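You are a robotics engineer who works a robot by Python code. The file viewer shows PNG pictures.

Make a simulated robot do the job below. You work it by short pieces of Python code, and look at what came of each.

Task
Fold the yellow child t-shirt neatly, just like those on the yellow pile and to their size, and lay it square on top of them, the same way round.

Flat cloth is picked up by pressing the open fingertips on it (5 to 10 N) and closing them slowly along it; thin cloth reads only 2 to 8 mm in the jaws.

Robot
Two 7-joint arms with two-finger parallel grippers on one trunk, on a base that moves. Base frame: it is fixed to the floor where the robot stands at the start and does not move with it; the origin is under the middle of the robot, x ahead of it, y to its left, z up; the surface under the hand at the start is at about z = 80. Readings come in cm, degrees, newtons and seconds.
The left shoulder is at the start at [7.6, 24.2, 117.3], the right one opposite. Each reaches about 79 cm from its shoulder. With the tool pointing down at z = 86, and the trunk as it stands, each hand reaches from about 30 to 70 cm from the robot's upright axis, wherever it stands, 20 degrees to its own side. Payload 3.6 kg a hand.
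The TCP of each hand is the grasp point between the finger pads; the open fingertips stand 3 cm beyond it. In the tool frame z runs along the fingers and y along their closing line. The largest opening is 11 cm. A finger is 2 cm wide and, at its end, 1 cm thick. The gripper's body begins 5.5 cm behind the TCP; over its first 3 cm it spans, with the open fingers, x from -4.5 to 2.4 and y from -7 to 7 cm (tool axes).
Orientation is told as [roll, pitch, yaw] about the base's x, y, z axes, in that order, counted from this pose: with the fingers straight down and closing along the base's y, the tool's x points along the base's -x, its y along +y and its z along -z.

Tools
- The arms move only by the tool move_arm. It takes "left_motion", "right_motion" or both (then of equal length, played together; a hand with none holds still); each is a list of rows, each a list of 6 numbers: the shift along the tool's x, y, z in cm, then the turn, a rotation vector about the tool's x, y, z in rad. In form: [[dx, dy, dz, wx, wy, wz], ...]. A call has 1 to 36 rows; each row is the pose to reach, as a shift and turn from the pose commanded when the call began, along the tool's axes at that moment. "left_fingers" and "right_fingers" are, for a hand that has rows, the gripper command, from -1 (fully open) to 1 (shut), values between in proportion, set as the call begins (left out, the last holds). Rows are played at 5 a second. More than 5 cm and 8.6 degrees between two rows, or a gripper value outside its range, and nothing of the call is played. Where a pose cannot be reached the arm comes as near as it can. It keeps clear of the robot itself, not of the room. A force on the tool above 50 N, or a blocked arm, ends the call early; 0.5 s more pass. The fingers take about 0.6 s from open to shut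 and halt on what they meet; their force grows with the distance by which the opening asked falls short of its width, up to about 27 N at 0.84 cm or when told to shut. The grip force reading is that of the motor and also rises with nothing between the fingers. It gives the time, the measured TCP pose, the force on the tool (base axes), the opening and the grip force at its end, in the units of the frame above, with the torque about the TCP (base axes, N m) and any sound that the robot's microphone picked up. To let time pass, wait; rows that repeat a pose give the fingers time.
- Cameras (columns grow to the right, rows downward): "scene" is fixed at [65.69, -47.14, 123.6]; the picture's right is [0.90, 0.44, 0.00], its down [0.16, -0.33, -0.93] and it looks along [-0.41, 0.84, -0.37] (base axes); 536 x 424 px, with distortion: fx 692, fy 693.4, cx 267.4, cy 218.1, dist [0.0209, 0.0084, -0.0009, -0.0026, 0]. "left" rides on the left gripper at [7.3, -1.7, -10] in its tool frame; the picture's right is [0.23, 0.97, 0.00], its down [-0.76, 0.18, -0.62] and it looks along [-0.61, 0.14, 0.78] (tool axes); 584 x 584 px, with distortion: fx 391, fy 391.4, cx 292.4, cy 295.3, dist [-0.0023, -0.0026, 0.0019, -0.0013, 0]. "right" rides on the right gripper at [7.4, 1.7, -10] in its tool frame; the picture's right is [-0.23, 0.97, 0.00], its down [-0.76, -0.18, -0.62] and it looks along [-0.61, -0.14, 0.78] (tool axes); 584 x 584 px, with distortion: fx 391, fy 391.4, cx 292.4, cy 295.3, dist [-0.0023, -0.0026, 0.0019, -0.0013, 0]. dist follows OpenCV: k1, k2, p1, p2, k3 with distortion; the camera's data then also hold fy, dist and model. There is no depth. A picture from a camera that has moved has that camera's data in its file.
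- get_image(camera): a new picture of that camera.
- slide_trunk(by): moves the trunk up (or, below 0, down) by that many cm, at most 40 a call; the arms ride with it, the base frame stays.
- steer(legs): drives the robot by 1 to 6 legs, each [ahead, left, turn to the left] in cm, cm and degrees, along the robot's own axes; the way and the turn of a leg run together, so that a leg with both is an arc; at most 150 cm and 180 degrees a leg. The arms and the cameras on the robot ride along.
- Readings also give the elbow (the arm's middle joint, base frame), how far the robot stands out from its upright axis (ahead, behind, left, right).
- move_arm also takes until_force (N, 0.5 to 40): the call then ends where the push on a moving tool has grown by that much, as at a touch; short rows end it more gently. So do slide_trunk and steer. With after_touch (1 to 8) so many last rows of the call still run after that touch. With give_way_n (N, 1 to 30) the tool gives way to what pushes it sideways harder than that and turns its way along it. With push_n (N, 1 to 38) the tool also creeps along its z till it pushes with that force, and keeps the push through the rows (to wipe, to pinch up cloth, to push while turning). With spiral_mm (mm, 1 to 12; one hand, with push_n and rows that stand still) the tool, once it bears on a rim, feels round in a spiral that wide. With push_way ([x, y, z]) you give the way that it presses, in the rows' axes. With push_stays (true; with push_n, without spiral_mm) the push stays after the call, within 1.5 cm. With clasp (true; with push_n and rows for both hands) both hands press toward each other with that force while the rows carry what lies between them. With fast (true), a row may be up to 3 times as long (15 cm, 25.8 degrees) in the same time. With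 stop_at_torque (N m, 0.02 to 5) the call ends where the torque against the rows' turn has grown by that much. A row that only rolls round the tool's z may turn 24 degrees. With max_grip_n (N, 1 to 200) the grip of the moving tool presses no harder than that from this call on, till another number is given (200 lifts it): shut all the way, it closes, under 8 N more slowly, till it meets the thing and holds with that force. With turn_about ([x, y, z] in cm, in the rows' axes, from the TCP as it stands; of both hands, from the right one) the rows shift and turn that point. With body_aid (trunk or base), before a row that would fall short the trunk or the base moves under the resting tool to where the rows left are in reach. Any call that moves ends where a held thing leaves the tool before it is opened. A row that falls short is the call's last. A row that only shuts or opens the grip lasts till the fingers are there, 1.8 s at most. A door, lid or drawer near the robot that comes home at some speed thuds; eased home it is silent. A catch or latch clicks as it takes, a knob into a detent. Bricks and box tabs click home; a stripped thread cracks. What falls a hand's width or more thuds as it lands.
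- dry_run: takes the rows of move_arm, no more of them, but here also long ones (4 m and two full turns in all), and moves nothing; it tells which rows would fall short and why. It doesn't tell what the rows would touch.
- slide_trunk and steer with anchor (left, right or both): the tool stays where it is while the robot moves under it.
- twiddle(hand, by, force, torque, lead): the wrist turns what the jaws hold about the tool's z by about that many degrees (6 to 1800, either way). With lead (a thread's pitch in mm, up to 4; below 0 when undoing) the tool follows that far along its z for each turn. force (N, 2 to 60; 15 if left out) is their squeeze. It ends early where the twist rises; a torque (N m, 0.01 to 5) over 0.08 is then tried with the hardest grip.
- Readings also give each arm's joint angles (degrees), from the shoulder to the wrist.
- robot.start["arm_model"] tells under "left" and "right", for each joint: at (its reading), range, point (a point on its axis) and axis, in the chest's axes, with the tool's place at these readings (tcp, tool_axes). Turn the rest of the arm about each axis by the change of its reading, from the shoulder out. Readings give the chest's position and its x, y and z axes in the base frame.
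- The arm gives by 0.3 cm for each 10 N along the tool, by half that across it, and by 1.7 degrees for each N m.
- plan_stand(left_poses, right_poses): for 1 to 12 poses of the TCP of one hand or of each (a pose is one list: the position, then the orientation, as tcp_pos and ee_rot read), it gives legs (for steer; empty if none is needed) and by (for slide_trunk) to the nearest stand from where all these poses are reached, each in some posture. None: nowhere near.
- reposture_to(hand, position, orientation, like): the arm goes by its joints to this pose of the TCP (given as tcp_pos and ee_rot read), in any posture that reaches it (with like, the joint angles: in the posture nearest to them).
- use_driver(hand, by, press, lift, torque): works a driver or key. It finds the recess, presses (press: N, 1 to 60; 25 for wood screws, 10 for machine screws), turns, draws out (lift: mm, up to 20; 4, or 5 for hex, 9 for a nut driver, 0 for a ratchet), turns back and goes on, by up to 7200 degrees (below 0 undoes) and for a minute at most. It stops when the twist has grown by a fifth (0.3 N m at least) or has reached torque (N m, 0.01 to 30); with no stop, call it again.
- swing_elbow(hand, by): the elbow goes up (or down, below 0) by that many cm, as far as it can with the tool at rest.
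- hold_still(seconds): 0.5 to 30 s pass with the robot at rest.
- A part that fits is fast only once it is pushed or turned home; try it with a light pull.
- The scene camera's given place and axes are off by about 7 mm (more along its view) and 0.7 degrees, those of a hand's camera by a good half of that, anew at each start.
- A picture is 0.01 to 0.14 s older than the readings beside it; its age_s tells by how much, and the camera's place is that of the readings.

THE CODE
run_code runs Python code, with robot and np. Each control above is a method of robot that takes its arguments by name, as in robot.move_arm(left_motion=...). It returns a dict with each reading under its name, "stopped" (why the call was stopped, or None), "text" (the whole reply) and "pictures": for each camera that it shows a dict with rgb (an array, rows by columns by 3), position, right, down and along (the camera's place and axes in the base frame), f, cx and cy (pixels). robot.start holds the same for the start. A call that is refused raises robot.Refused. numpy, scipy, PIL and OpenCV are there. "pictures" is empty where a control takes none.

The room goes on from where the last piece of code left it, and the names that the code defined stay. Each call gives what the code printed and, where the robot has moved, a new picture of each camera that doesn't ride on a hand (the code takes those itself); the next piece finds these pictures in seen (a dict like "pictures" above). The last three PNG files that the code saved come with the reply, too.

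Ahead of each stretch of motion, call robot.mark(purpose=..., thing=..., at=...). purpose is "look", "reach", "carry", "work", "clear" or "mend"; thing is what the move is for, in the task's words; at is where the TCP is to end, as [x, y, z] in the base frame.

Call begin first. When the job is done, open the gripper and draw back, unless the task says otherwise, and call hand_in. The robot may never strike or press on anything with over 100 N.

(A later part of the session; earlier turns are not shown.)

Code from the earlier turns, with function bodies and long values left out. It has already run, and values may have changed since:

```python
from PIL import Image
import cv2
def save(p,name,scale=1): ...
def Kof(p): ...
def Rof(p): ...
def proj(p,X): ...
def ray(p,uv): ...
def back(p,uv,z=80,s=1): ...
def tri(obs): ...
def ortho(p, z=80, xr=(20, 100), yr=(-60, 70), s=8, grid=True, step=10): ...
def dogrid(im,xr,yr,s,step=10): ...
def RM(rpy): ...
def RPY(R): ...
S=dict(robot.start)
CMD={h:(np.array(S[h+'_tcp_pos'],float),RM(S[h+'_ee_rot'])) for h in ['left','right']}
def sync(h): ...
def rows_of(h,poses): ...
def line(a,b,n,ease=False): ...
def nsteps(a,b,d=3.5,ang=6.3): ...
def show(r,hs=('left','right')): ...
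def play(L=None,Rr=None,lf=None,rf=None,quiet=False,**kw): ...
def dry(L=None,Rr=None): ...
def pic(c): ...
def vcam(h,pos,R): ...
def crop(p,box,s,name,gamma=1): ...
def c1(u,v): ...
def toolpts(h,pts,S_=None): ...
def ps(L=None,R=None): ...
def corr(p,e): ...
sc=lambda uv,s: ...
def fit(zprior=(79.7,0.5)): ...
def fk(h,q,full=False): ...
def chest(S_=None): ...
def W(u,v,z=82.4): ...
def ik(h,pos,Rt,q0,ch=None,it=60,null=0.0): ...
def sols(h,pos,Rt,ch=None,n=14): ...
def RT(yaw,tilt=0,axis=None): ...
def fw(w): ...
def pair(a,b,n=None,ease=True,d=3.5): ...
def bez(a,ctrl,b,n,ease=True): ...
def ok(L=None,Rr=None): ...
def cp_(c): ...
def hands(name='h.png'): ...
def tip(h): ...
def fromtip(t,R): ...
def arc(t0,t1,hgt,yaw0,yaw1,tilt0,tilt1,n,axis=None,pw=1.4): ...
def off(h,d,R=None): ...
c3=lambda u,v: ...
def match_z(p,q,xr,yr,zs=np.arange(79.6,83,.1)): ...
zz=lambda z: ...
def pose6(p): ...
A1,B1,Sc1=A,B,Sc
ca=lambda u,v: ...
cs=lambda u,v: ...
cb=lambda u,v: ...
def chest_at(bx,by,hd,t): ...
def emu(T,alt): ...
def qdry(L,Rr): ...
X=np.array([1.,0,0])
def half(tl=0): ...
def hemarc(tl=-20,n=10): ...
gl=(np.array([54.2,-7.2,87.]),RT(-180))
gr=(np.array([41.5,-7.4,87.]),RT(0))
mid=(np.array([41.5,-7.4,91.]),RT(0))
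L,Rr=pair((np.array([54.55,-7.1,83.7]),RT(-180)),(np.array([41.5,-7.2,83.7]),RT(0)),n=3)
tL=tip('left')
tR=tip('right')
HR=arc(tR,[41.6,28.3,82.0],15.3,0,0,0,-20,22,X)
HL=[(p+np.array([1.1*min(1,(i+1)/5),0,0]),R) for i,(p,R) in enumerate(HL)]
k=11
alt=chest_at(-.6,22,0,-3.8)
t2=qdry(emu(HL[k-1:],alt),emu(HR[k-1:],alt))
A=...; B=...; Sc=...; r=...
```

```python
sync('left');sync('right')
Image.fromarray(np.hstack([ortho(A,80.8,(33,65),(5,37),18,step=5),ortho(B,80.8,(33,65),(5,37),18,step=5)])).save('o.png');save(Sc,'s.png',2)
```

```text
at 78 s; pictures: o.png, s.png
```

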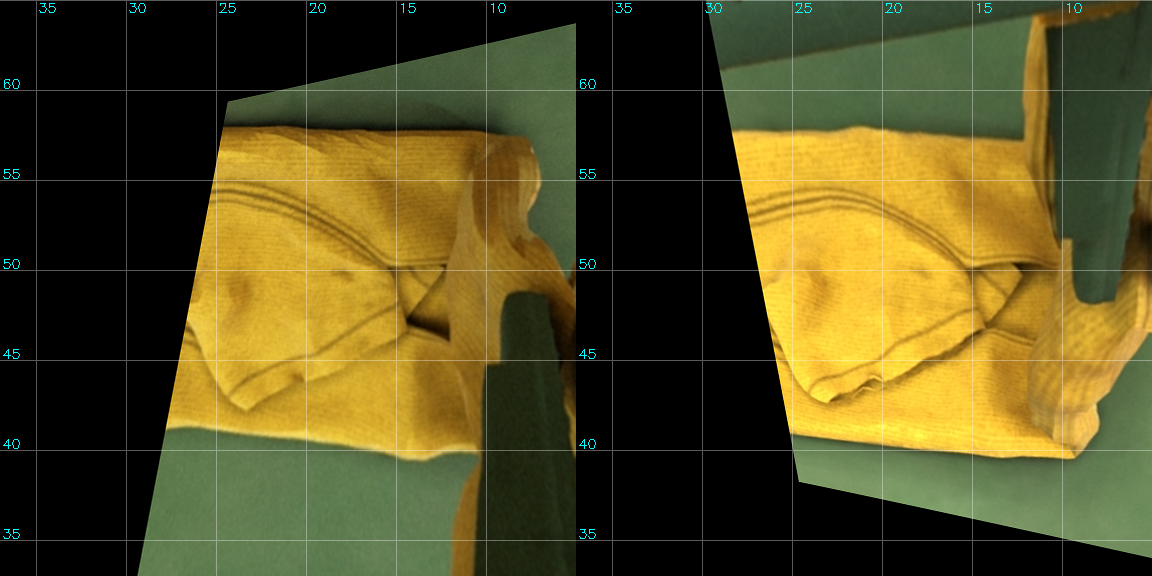

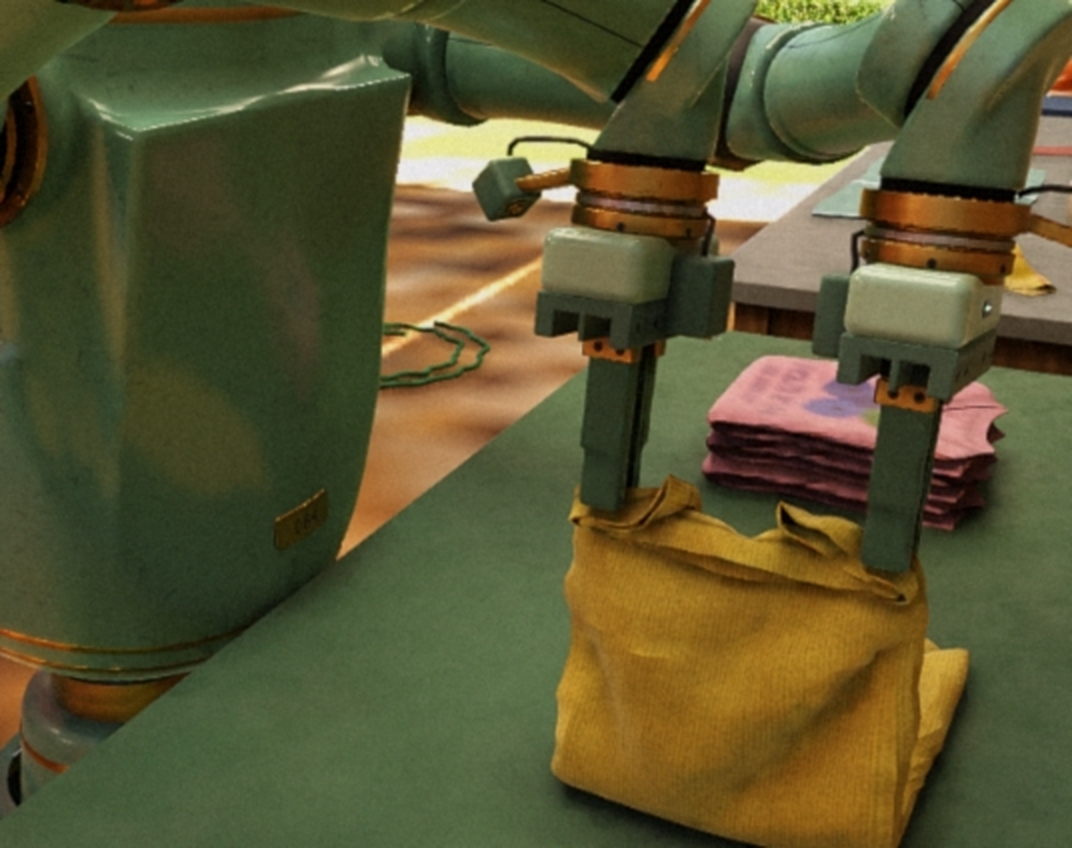

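```python
n2=len(HL)-k
L=[(p+np.array([.6*(i+1)/n2,0,0]),R) for i,(p,R) in enumerate(HL[k:])];Rr=[(p+np.array([.65*(i+1)/n2,0,0]),R) for i,(p,R) in enumerate(HR[k:])]
if ok(L,Rr):
    r=play(L,Rr,1,1)
    A,B=hands();Sc=cp_('scene');save(Sc,'s.png',2)
    Image.fromarray(np.hstack([ortho(A,80.6,(35,67),(8,40),18,step=5),ortho(B,80.6,(32,64),(8,40),18,step=5)])).save('o.png')
    print(tip('left'),tip('right'))
```

```text
every row is in reach
t 81.0 stopped None
  left [56.36, 29.4, 84.8] [20.0, 0.1, 180.0] F [0.0, 0.2, 0.2] w 0.72 g 5.1 elb [35.1, 55.4, 100.3] q [72.1, 22.2, -63.3, 78.4, 104.6, -99.6, -101.6]
  right [42.23, 29.41, 84.86] [-19.7, 0.2, 0.1] F [-0.2, 0.0, 0.5] w 0.75 g 7.5 elb [37.5, 9.1, 113.0] q [102.2, -16.4, -112.9, 71.5, 131.5, -106.8, 120.2]
[56.35 28.3  82.  ] [42.25 28.3  82.  ]
at 81 s; pictures: scene, h.png, s.png, o.png
```

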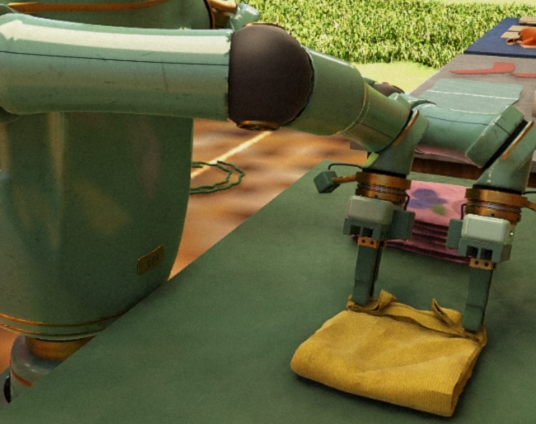

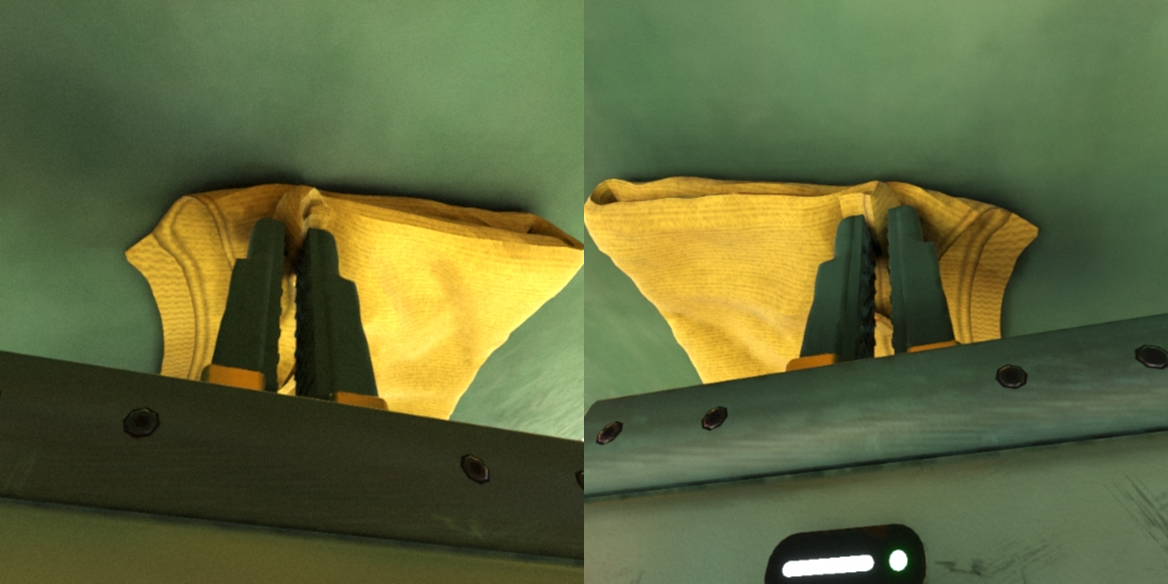

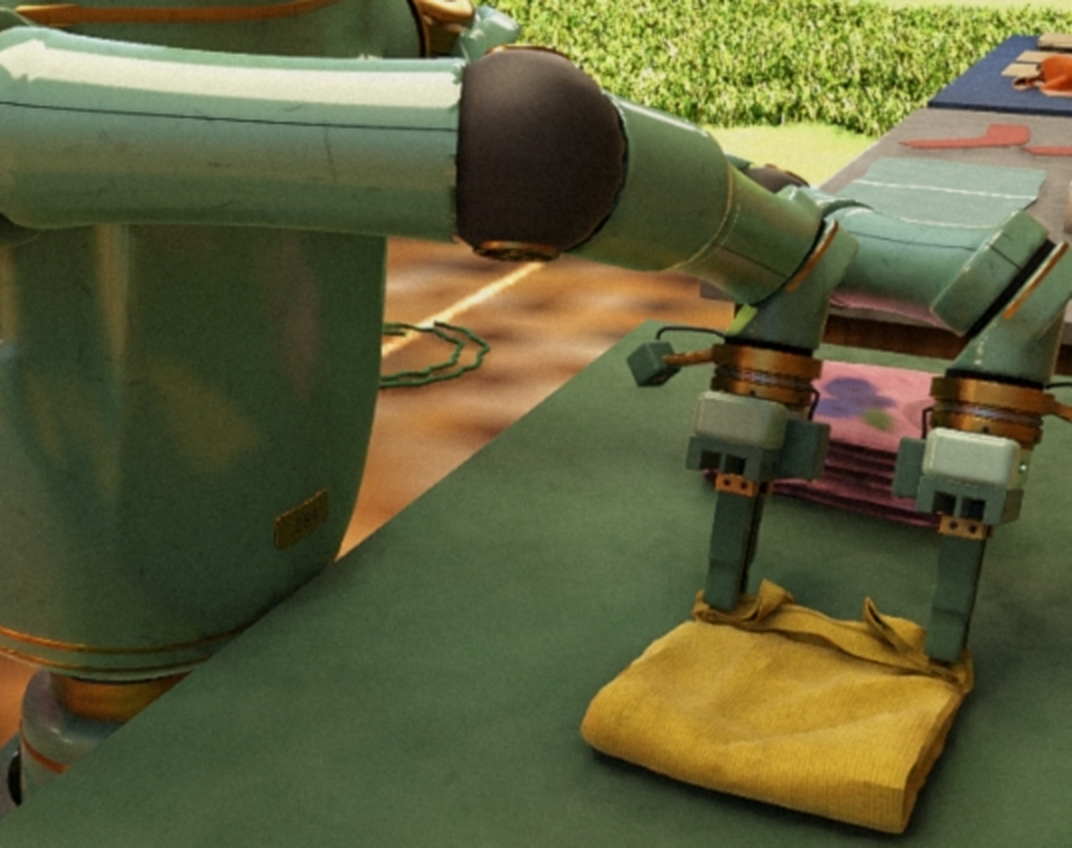

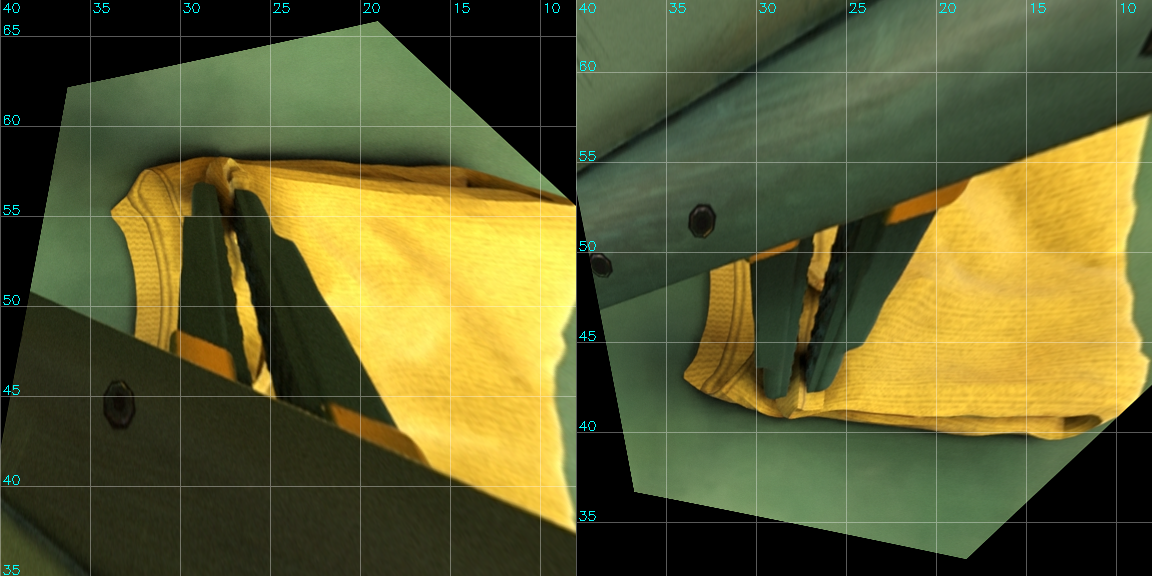

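```python
for n,uv,z in [('near fold mid',(582,728),81.2),('far fold bottom',(905,832),80.1),('far fold mid',(906,812),81.2),('far fold top',(910,790),82.2),('bottom mid',(740,792),80.3)]: print(n,back(Sc,uv,z,2).round(1))
for z in (81,81.5,82): print(z,[back(B,uv,z).round(1).tolist() for uv in [(0,228),(40,275),(85,325),(118,380)]],[back(A,uv,z).round(1).tolist() for uv in [(583,265),(530,318),(480,368),(450,418)]])
print('tips',back(A,(125,254),80.2).round(1),back(B,(455,231),80.2).round(1))
print('near corner',tri([(B,(0,215),1),(Sc,(582,728),2)]))
```

```text
near fold mid [39.9 12.9 81.2]
far fold bottom [57.6 13.3 80.1]
far fold mid [57.5 13.4 81.2]
far fold top [57.5 13.9 82.2]
bottom mid [49.2 12.5 80.3]
81 [[42.2, 9.1, 81.0], [45.7, 9.4, 81.0], [50.1, 10.2, 81.0], [56.4, 9.1, 81.0]] [[54.7, 7.7, 81.0], [50.3, 8.7, 81.0], [45.3, 9.9, 81.0], [38.5, 8.6, 81.0]]
81.5 [[41.9, 10.0, 81.5], [45.3, 10.4, 81.5], [49.5, 11.1, 81.5], [55.6, 10.1, 81.5]] [[55.1, 8.7, 81.5], [50.8, 9.7, 81.5], [46.0, 10.8, 81.5], [39.5, 9.7, 81.5]]
82 [[41.6, 11.0, 82.0], [44.8, 11.4, 82.0], [48.9, 12.0, 82.0], [54.8, 11.1, 82.0]] [[55.4, 9.8, 82.0], [51.4, 10.8, 82.0], [46.8, 11.8, 82.0], [40.5, 10.7, 82.0]]
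tips [54.9 33.8 80.2] [43.4 34.1 80.2]
near corner (array([40.62393357, 11.79385932, 82.03831706]), [np.float64(0.21405460064194082), np.float64(0.21405460064194337)])
at 81 s; pictures: none, as the robot has not moved
```

```python
sync('left');sync('right')
prof=[(28.3,82.1,-14),(28.2,82.15,-7),(28.2,82.15,0),(28.8,82.05,3),(29.8,82.0,3),(31,81.95,3),(32.2,81.9,3),(33.4,81.9,3),(34.5,82.1,3),(35.2,83,2),(34.8,85,0),(33,88,0),(31,91,0),(29.8,93,0),(29.5,93.7,0)]
L=[fromtip([56.3-.08*i,y,z],RT(-180,t,X)) for i,(y,z,t) in enumerate(prof)];Rr=[fromtip([42.25+.05*i,y,z],RT(0,t,X)) for i,(y,z,t) in enumerate(prof)]
robot.mark(purpose='clear',thing='yellow child t-shirt, hem; brush it flat on the way',at=[float(x) for x in L[-1][0]])
if ok(L,Rr):
    r=play(L,Rr,fw(3.6),fw(3.6))
    A,B=hands();Sc=cp_('scene');crop(Sc,(270,260,510,424),5,'s.png')
    Image.fromarray(np.hstack([ortho(A,81.3,(35,67),(8,40),18,step=5),ortho(B,81.3,(32,64),(8,40),18,step=5)])).save('o.png')
```

```text
every row is in reach
t 84.4 stopped None
  left [55.23, 29.37, 96.7] [-0.2, -0.1, -179.9] F [0.1, 0.1, 0.1] w 3.61 g 0.1 elb [38.8, 52.68, 111.1] q [95.2, 17.5, -76.8, 79.8, 126.1, -124.9, -75.2]
  right [42.93, 29.46, 96.69] [-0.3, -0.1, -0.1] F [-0.2, -0.4, 0.0] w 3.56 g 0.2 elb [38.99, 1.09, 119.21] q [112.3, -0.9, -98.2, 88.8, 131.6, -99.0, 118.5]
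at 84 s; pictures: scene, h.png, s.png, o.png
```

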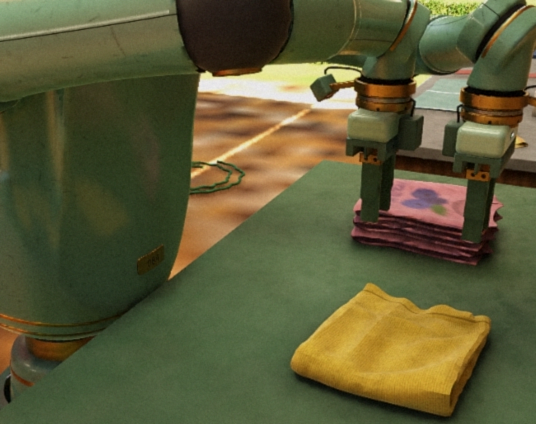

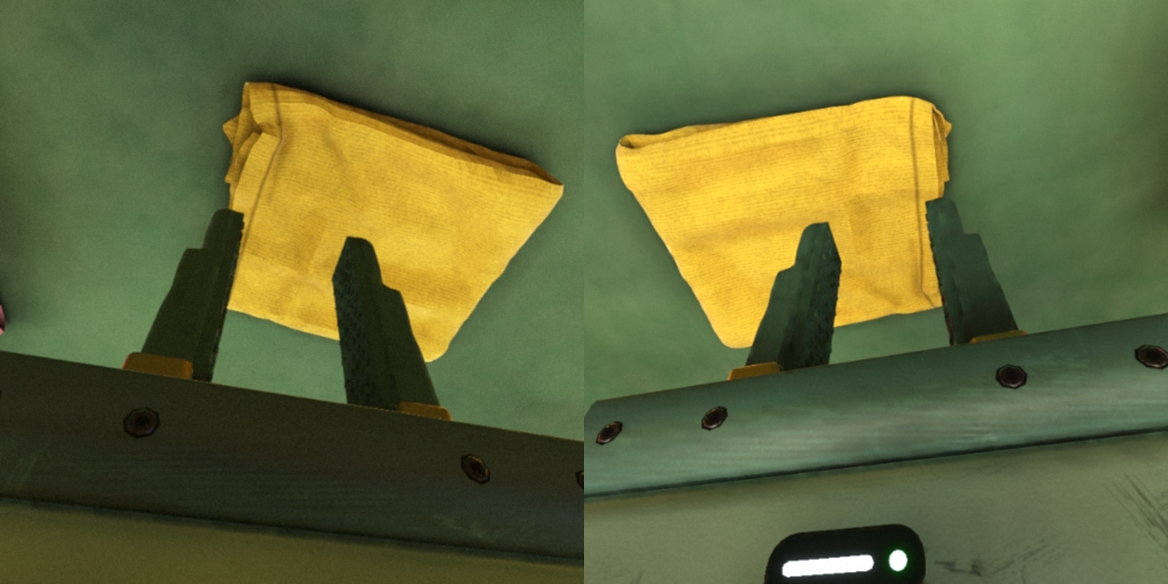

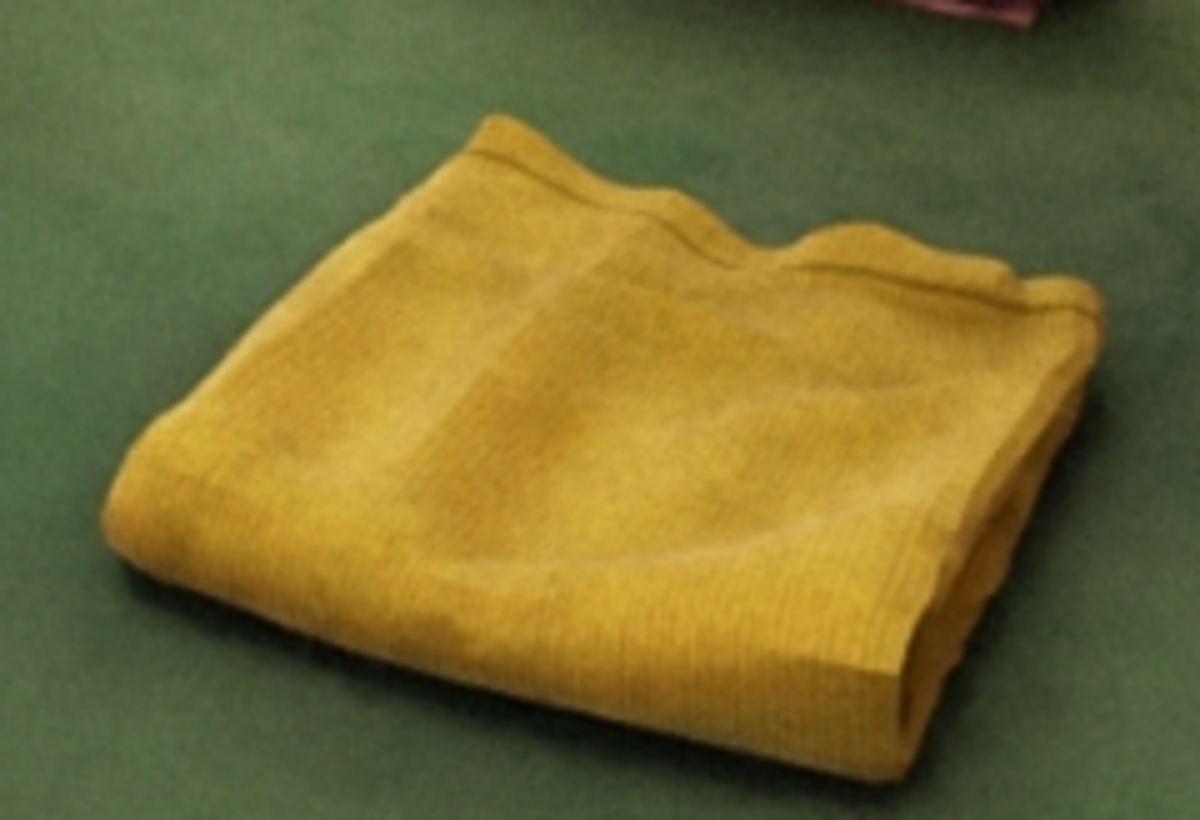

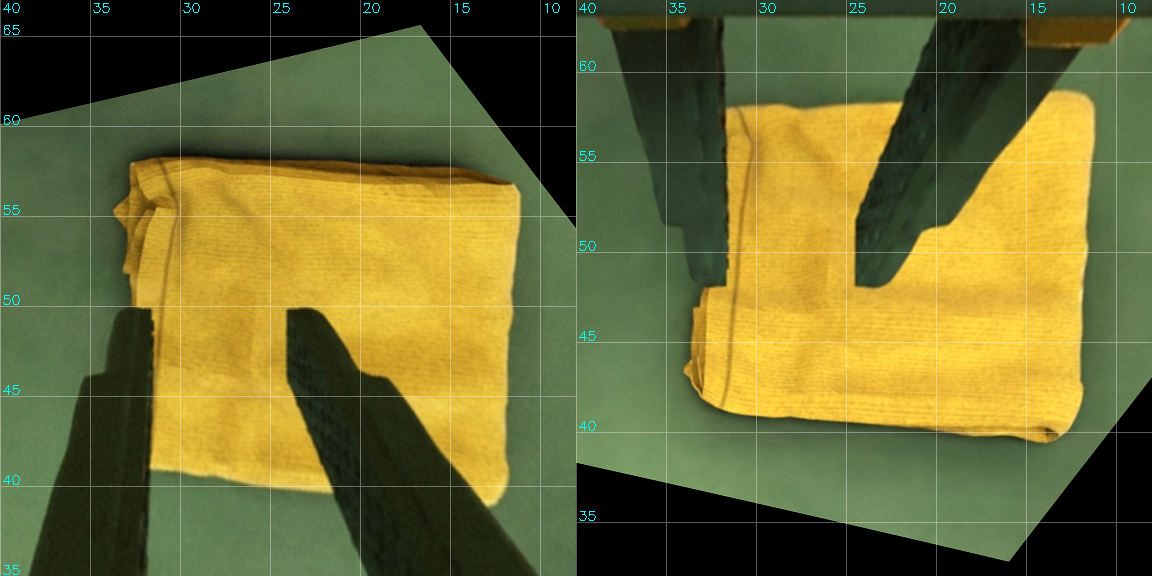

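```python
A1,B1,Sc1=A,B,Sc
def two(c,ang,half_=6.5,tilt=0):
    # c: midpoint of the fingertips, ang: direction from right to left hand; tilt>0 leans the hands toward the way of laying
    e=np.array([np.cos(np.radians(ang)),np.sin(np.radians(ang)),0])
    return fromtip(np.asarray(c)+half_*e,RT(ang-180,tilt,e)),fromtip(np.asarray(c)-half_*e,RT(ang,tilt,e))
def unz(T): return [t[0] for t in T],[t[1] for t in T]
dP=np.array([np.cos(np.radians(16)),np.sin(np.radians(16)),0]);F0=np.array([36.9,-50.2,0])
lift=[two([49.5,29.5,86],-2),two([49.5,29.5,80.7],-2),two([49.3,25,90],-2),two([49,17,97],-2),two([48,16,102],10)]+[two([48-8*f,16+2*f,102.5],10+96*f) for f in (.25,.5,.75,1)]
print('lift',qdry(*unz(lift)))
lay=[two(F0+1*dP+zz(102.5),106),two(F0+1*dP+zz(99),106),two(F0+8*dP+zz(95),106,tilt=8),two(F0+13*dP+zz(89),106,tilt=16),two(F0+15.5*dP+zz(84.5),106,tilt=22),two(F0+15.5*dP+zz(84.3),106),two(F0+24*dP+zz(84.3),106),two(F0+22*dP+zz(95),106)]
for by in (-32,-38,-44):
    alt=chest_at(0.5,by,0,-3.8);l,r_=unz(lay);l0,r0=unz(lift[3:])
    print(by,qdry(l0+emu(l,alt),r0+emu(r_,alt)))
print(RPY(lay[4][0][1]),lay[4][0][1][:,2])
```

```text
lift every row is in reach
-32 every row is in reach
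-38 every row is in reach
-44 every row is in reach
[-22.   0. -74.] [-0.36009497 -0.10325557 -0.92718385]
at 84 s; pictures: scene
```

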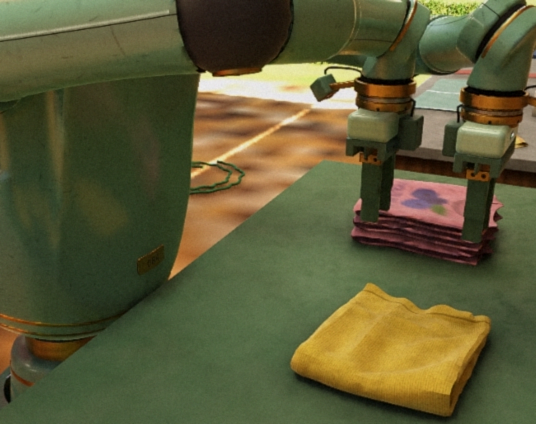

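```python
sync('left');sync('right')
robot.mark(purpose='reach',thing='folded yellow t-shirt, collar end',at=[56,29.3,83.7])
a,b=two([49.5,29.5,81.6],-2)
L,Rr=pair(a,b,n=5)
if ok(L,Rr):
    play(L,Rr,fw(5.1),fw(5.1))
    r=play([CMD['left']]*6,[CMD['right']]*6,push_n=9)
    A0,B0=hands('h0.png');crop(pic('scene'),(270,200,536,424),4,'s.png')
```

```text
every row is in reach
t 85.9 stopped None
  left [55.93, 29.25, 84.65] [0.1, 0.0, 178.0] F [0.2, -0.2, 0.5] w 5.11 g 0.1 elb [37.41, 51.6, 103.3] q [80.1, 15.3, -75.0, 74.3, 105.4, -113.5, -89.0]
  right [43.0, 29.77, 84.6] [-0.2, -0.1, -1.9] F [-0.3, -0.2, 0.5] w 5.06 g 0.0 elb [39.3, 2.11, 110.9] q [97.4, -2.8, -104.4, 84.9, 114.1, -90.4, 117.1]
t 87.5 stopped None
  left [55.92, 29.25, 83.51] [0.4, 0.2, 177.9] F [0.4, -0.6, 6.4] w 5.12 g 0.1 elb [37.1, 51.49, 102.6] q [78.7, 15.1, -74.8, 73.4, 103.4, -111.8, -90.6]
  right [42.94, 29.77, 83.56] [-0.3, -0.1, -1.9] F [-0.1, -0.4, 7.2] w 5.04 g 0.1 elb [39.21, 2.19, 110.21] q [96.2, -3.1, -104.9, 84.0, 112.8, -89.7, 116.7]
at 88 s; pictures: scene, h0.png, s.png
```

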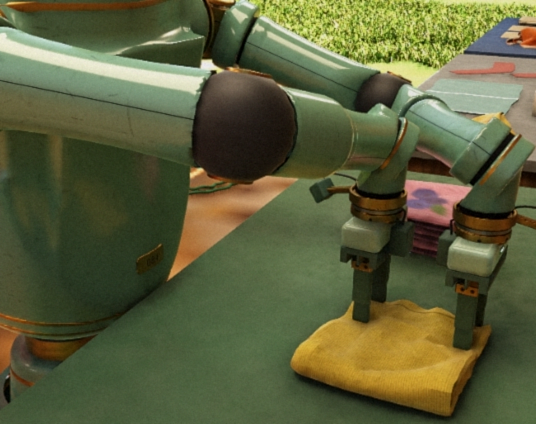

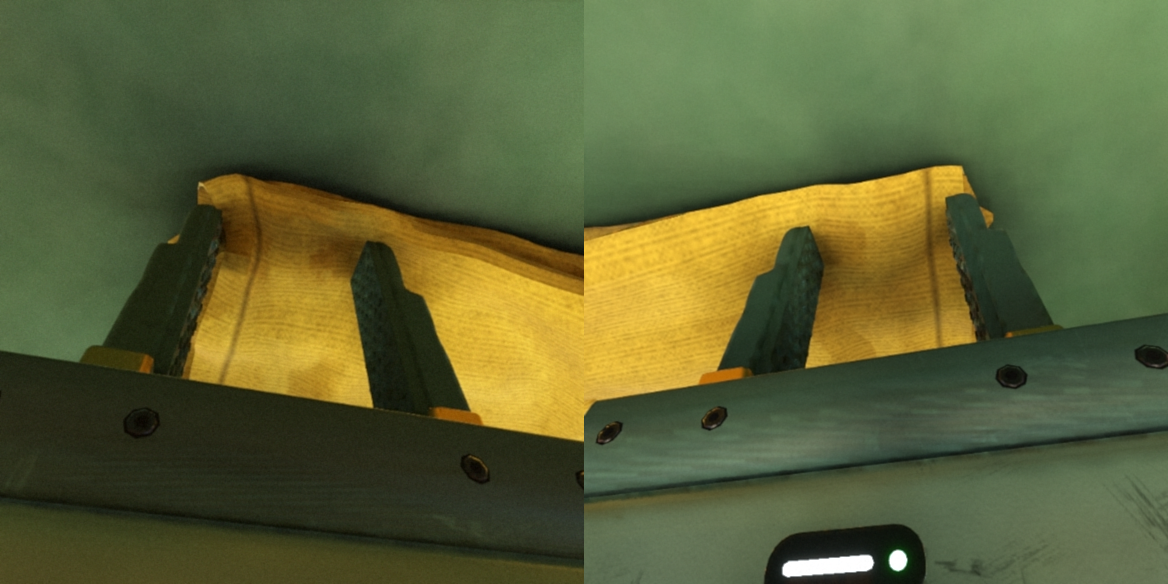

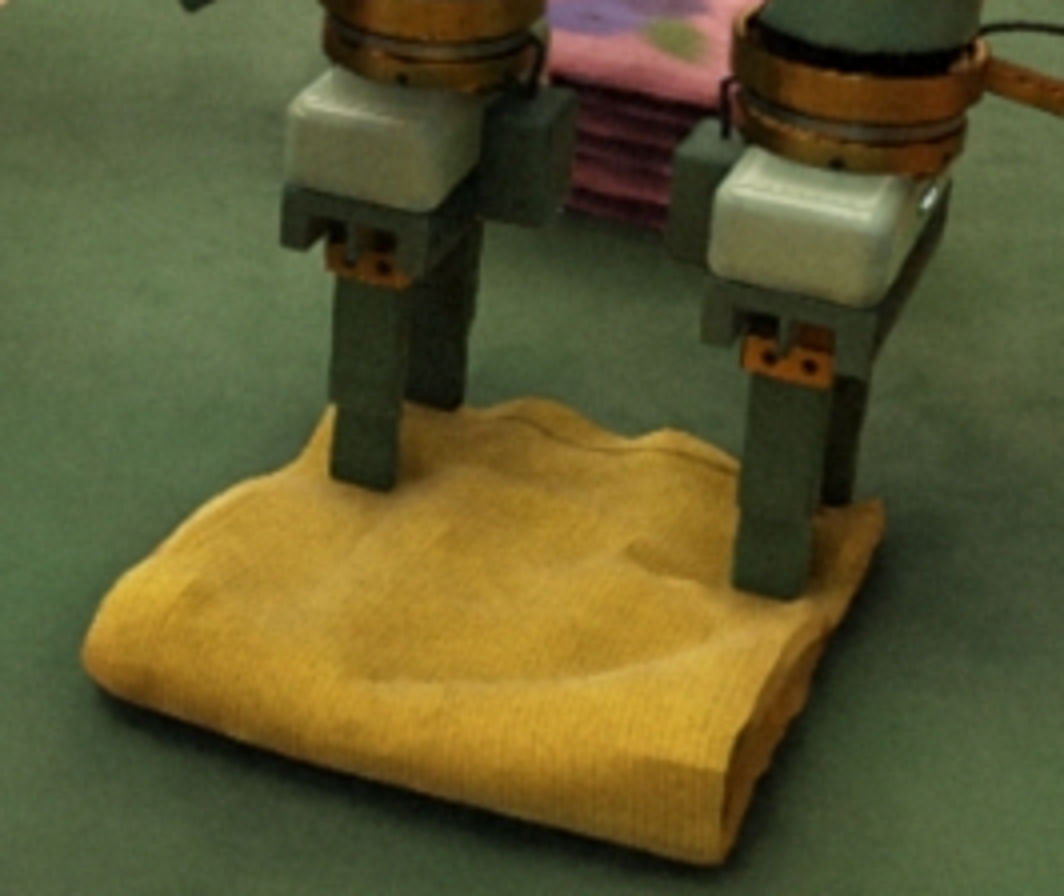

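```python
robot.mark(purpose='work',thing='folded yellow t-shirt, pinch all layers',at=[56,29.3,83.5])
r=play([CMD['left']]*5,[CMD['right']]*5,1,1,push_n=8,max_grip_n=7.5)
A,B=hands();Sc=cp_('scene');crop(Sc,(270,200,536,424),4,'s.png')
Image.fromarray(np.hstack([cv2.resize(A['rgb'][130:310,190:400],None,fx=3,fy=3,interpolation=cv2.INTER_CUBIC),cv2.resize(B['rgb'][120:300,190:400],None,fx=3,fy=3,interpolation=cv2.INTER_CUBIC)])).save('z.png')
```

```text
t 91.9 stopped None
  left [55.91, 29.21, 83.54] [0.1, 0.3, 177.7] F [-0.7, 0.2, 8.3] w 1.62 g 4.4 elb [37.2, 51.4, 102.71] q [78.8, 14.9, -74.9, 73.3, 103.3, -112.1, -90.6]
  right [42.95, 29.77, 83.57] [0.0, -0.3, -2.1] F [0.3, -0.8, 8.5] w 1.96 g 5.8 elb [39.2, 2.08, 110.21] q [96.2, -2.9, -104.9, 84.3, 112.4, -89.3, 116.8]
at 93 s; pictures: scene, h.png, s.png, z.png
```

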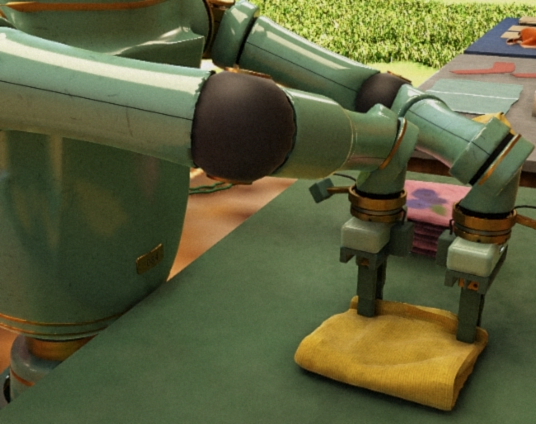

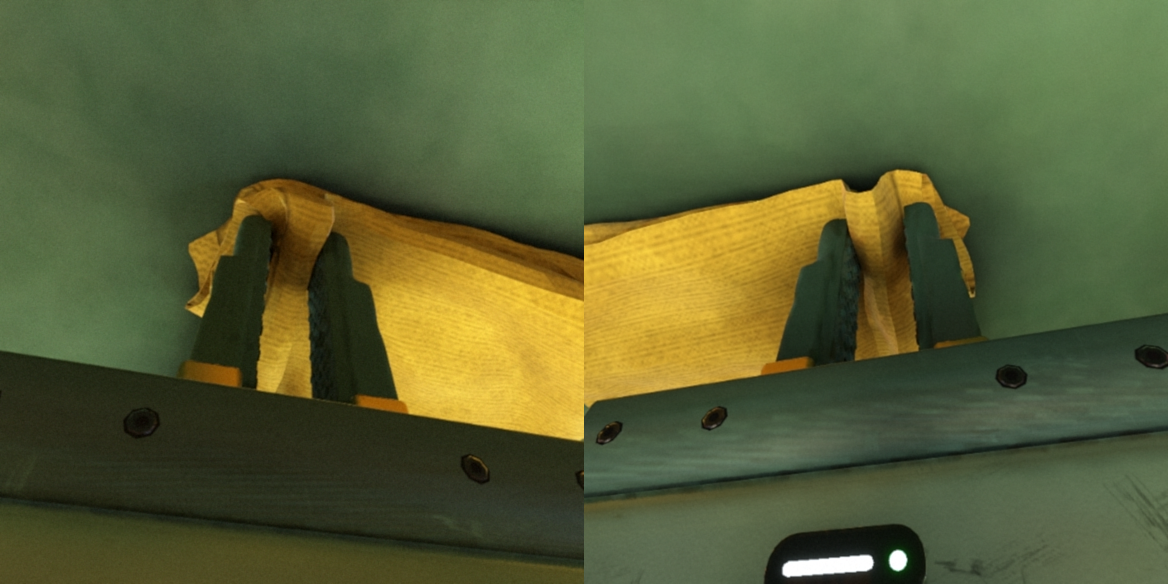

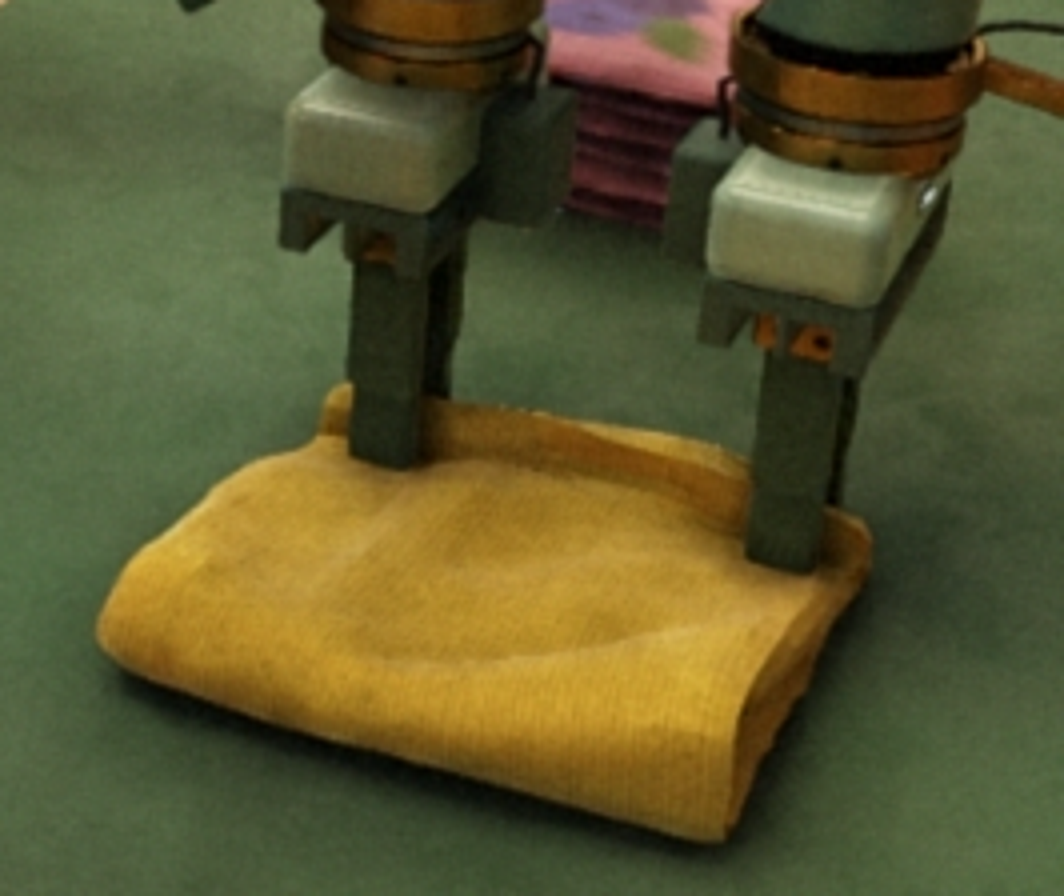

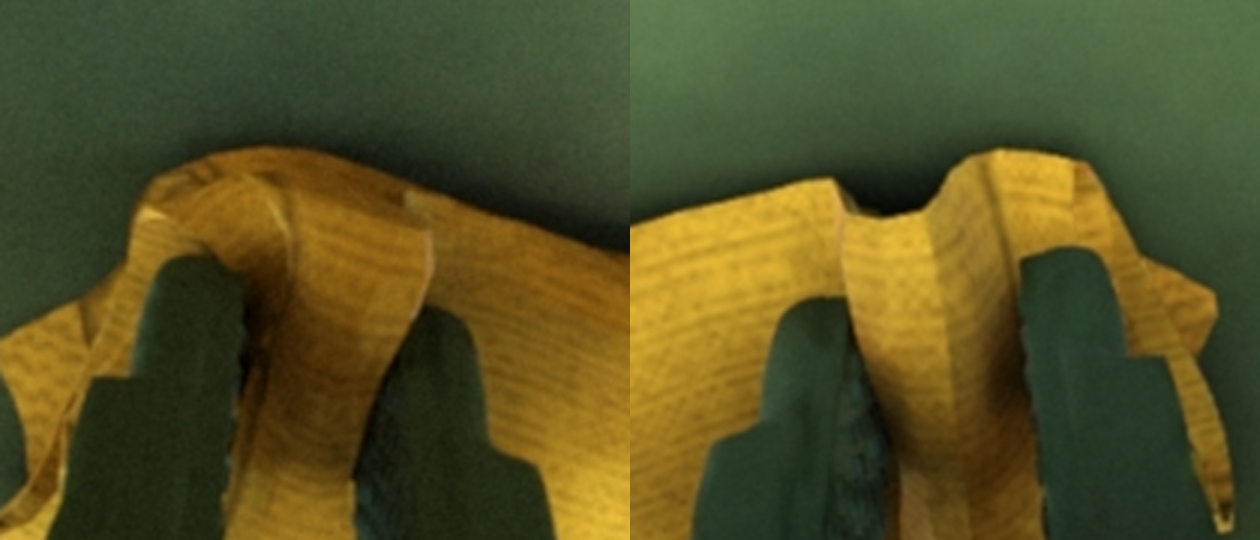

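```python
robot.mark(purpose='carry',thing='folded yellow t-shirt',at=[50,-40,87])
T=[two([49.45,y,z],-2.2) for y,z in [(29.5,80.6),(29.5,80.6),(29.5,80.65),(29.5,80.8),(29.3,81.8),(28.9,83.2),(28.4,84.6)]]
L,Rr=unz(T)
r=play(L,Rr,1,1,max_grip_n=200)
A,B=hands();Sc=cp_('scene');crop(Sc,(270,200,536,424),4,'s.png')
Image.fromarray(np.hstack([cv2.resize(A['rgb'][110:310,160:400],None,fx=2.6,fy=2.6,interpolation=cv2.INTER_CUBIC),cv2.resize(B['rgb'][100:300,190:430],None,fx=2.6,fy=2.6,interpolation=cv2.INTER_CUBIC)])).save('z.png')
```

```text
t 94.5 stopped None
  left [56.01, 28.29, 87.22] [0.0, -0.2, 178.2] F [0.1, -0.2, 0.3] w 0.68 g 20.4 elb [38.0, 50.89, 104.9] q [83.2, 14.0, -75.2, 74.1, 109.6, -116.6, -85.9]
  right [43.04, 28.63, 87.38] [0.2, 0.1, -2.2] F [0.3, -0.1, -0.1] w 0.97 g 25.2 elb [39.51, 0.6, 112.9] q [101.0, 0.0, -103.0, 88.8, 117.5, -91.7, 118.3]
at 95 s; pictures: scene, h.png, s.png, z.png
```

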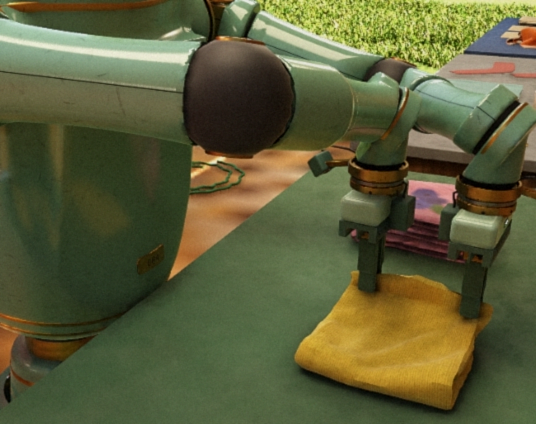

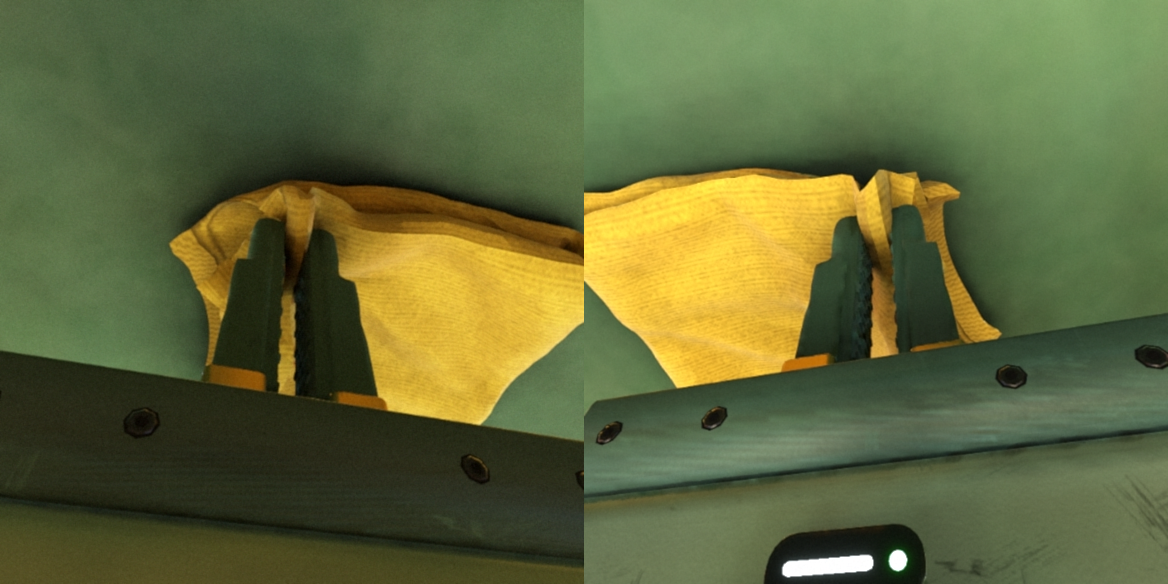

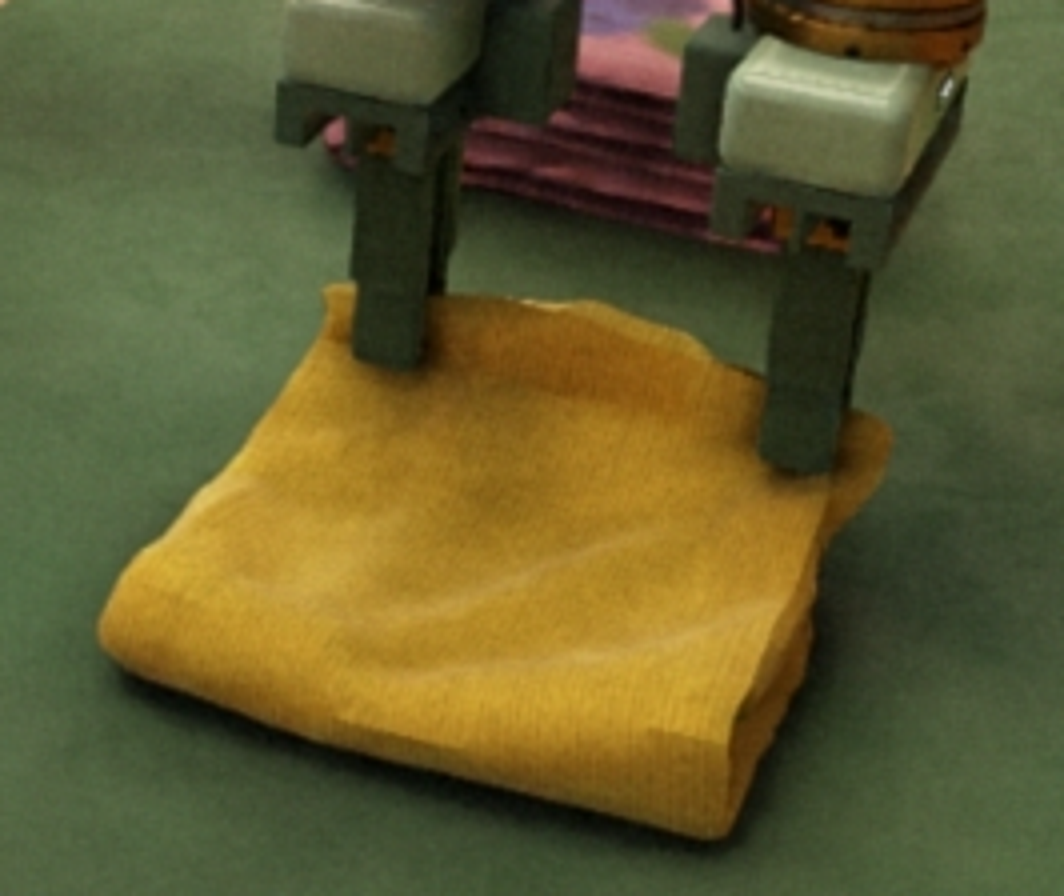

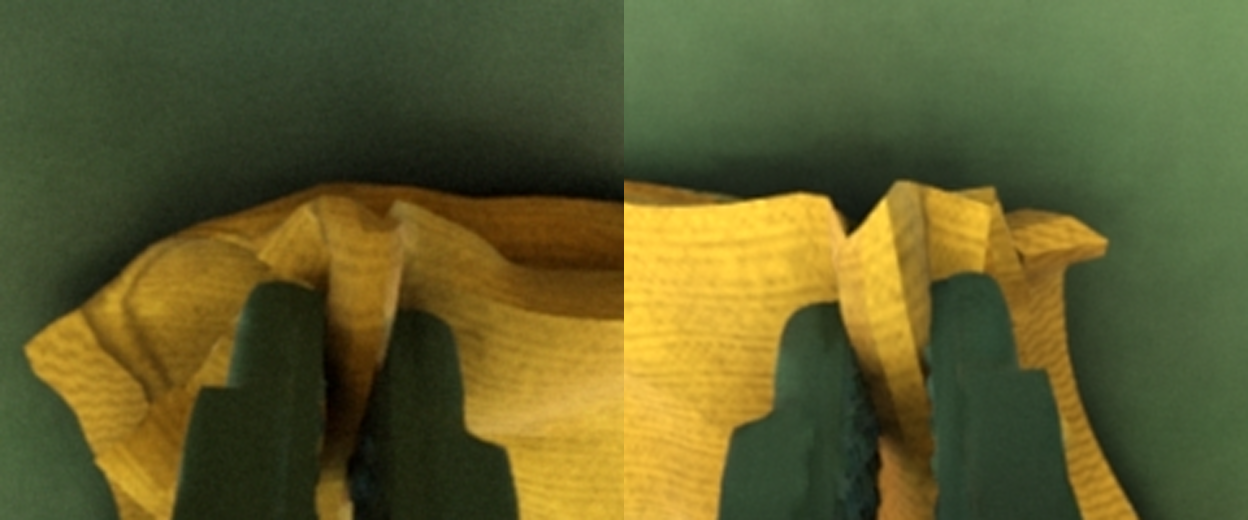

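```python
print('far collar tip',tri([(A,(170,244),1),(B,(417,335),1)]))
for z in (80.3,81.5,83,84): print(z,'far shoulder',back(A,(212,208),z).round(1),'near collar tip',back(B,(376,194),z).round(1))
crop(B,(230,140,440,360),5,'z.png',1.3);crop(A,(150,160,400,380),4,'z2.png',1.0)
```

```text
far collar tip (array([53.25224015, 33.35039032, 81.08290944]), [np.float64(0.05152025842290338), np.float64(0.05152025842292746)])
80.3 far shoulder [55.  31.6 80.3] near collar tip [44.2 32.3 80.3]
81.5 far shoulder [55.7 31.5 81.5] near collar tip [43.6 32.2 81.5]
83 far shoulder [56.5 31.3 83. ] near collar tip [42.9 32.  83. ]
84 far shoulder [57.  31.1 84. ] near collar tip [42.4 31.9 84. ]
at 95 s; pictures: z.png, z2.png
```

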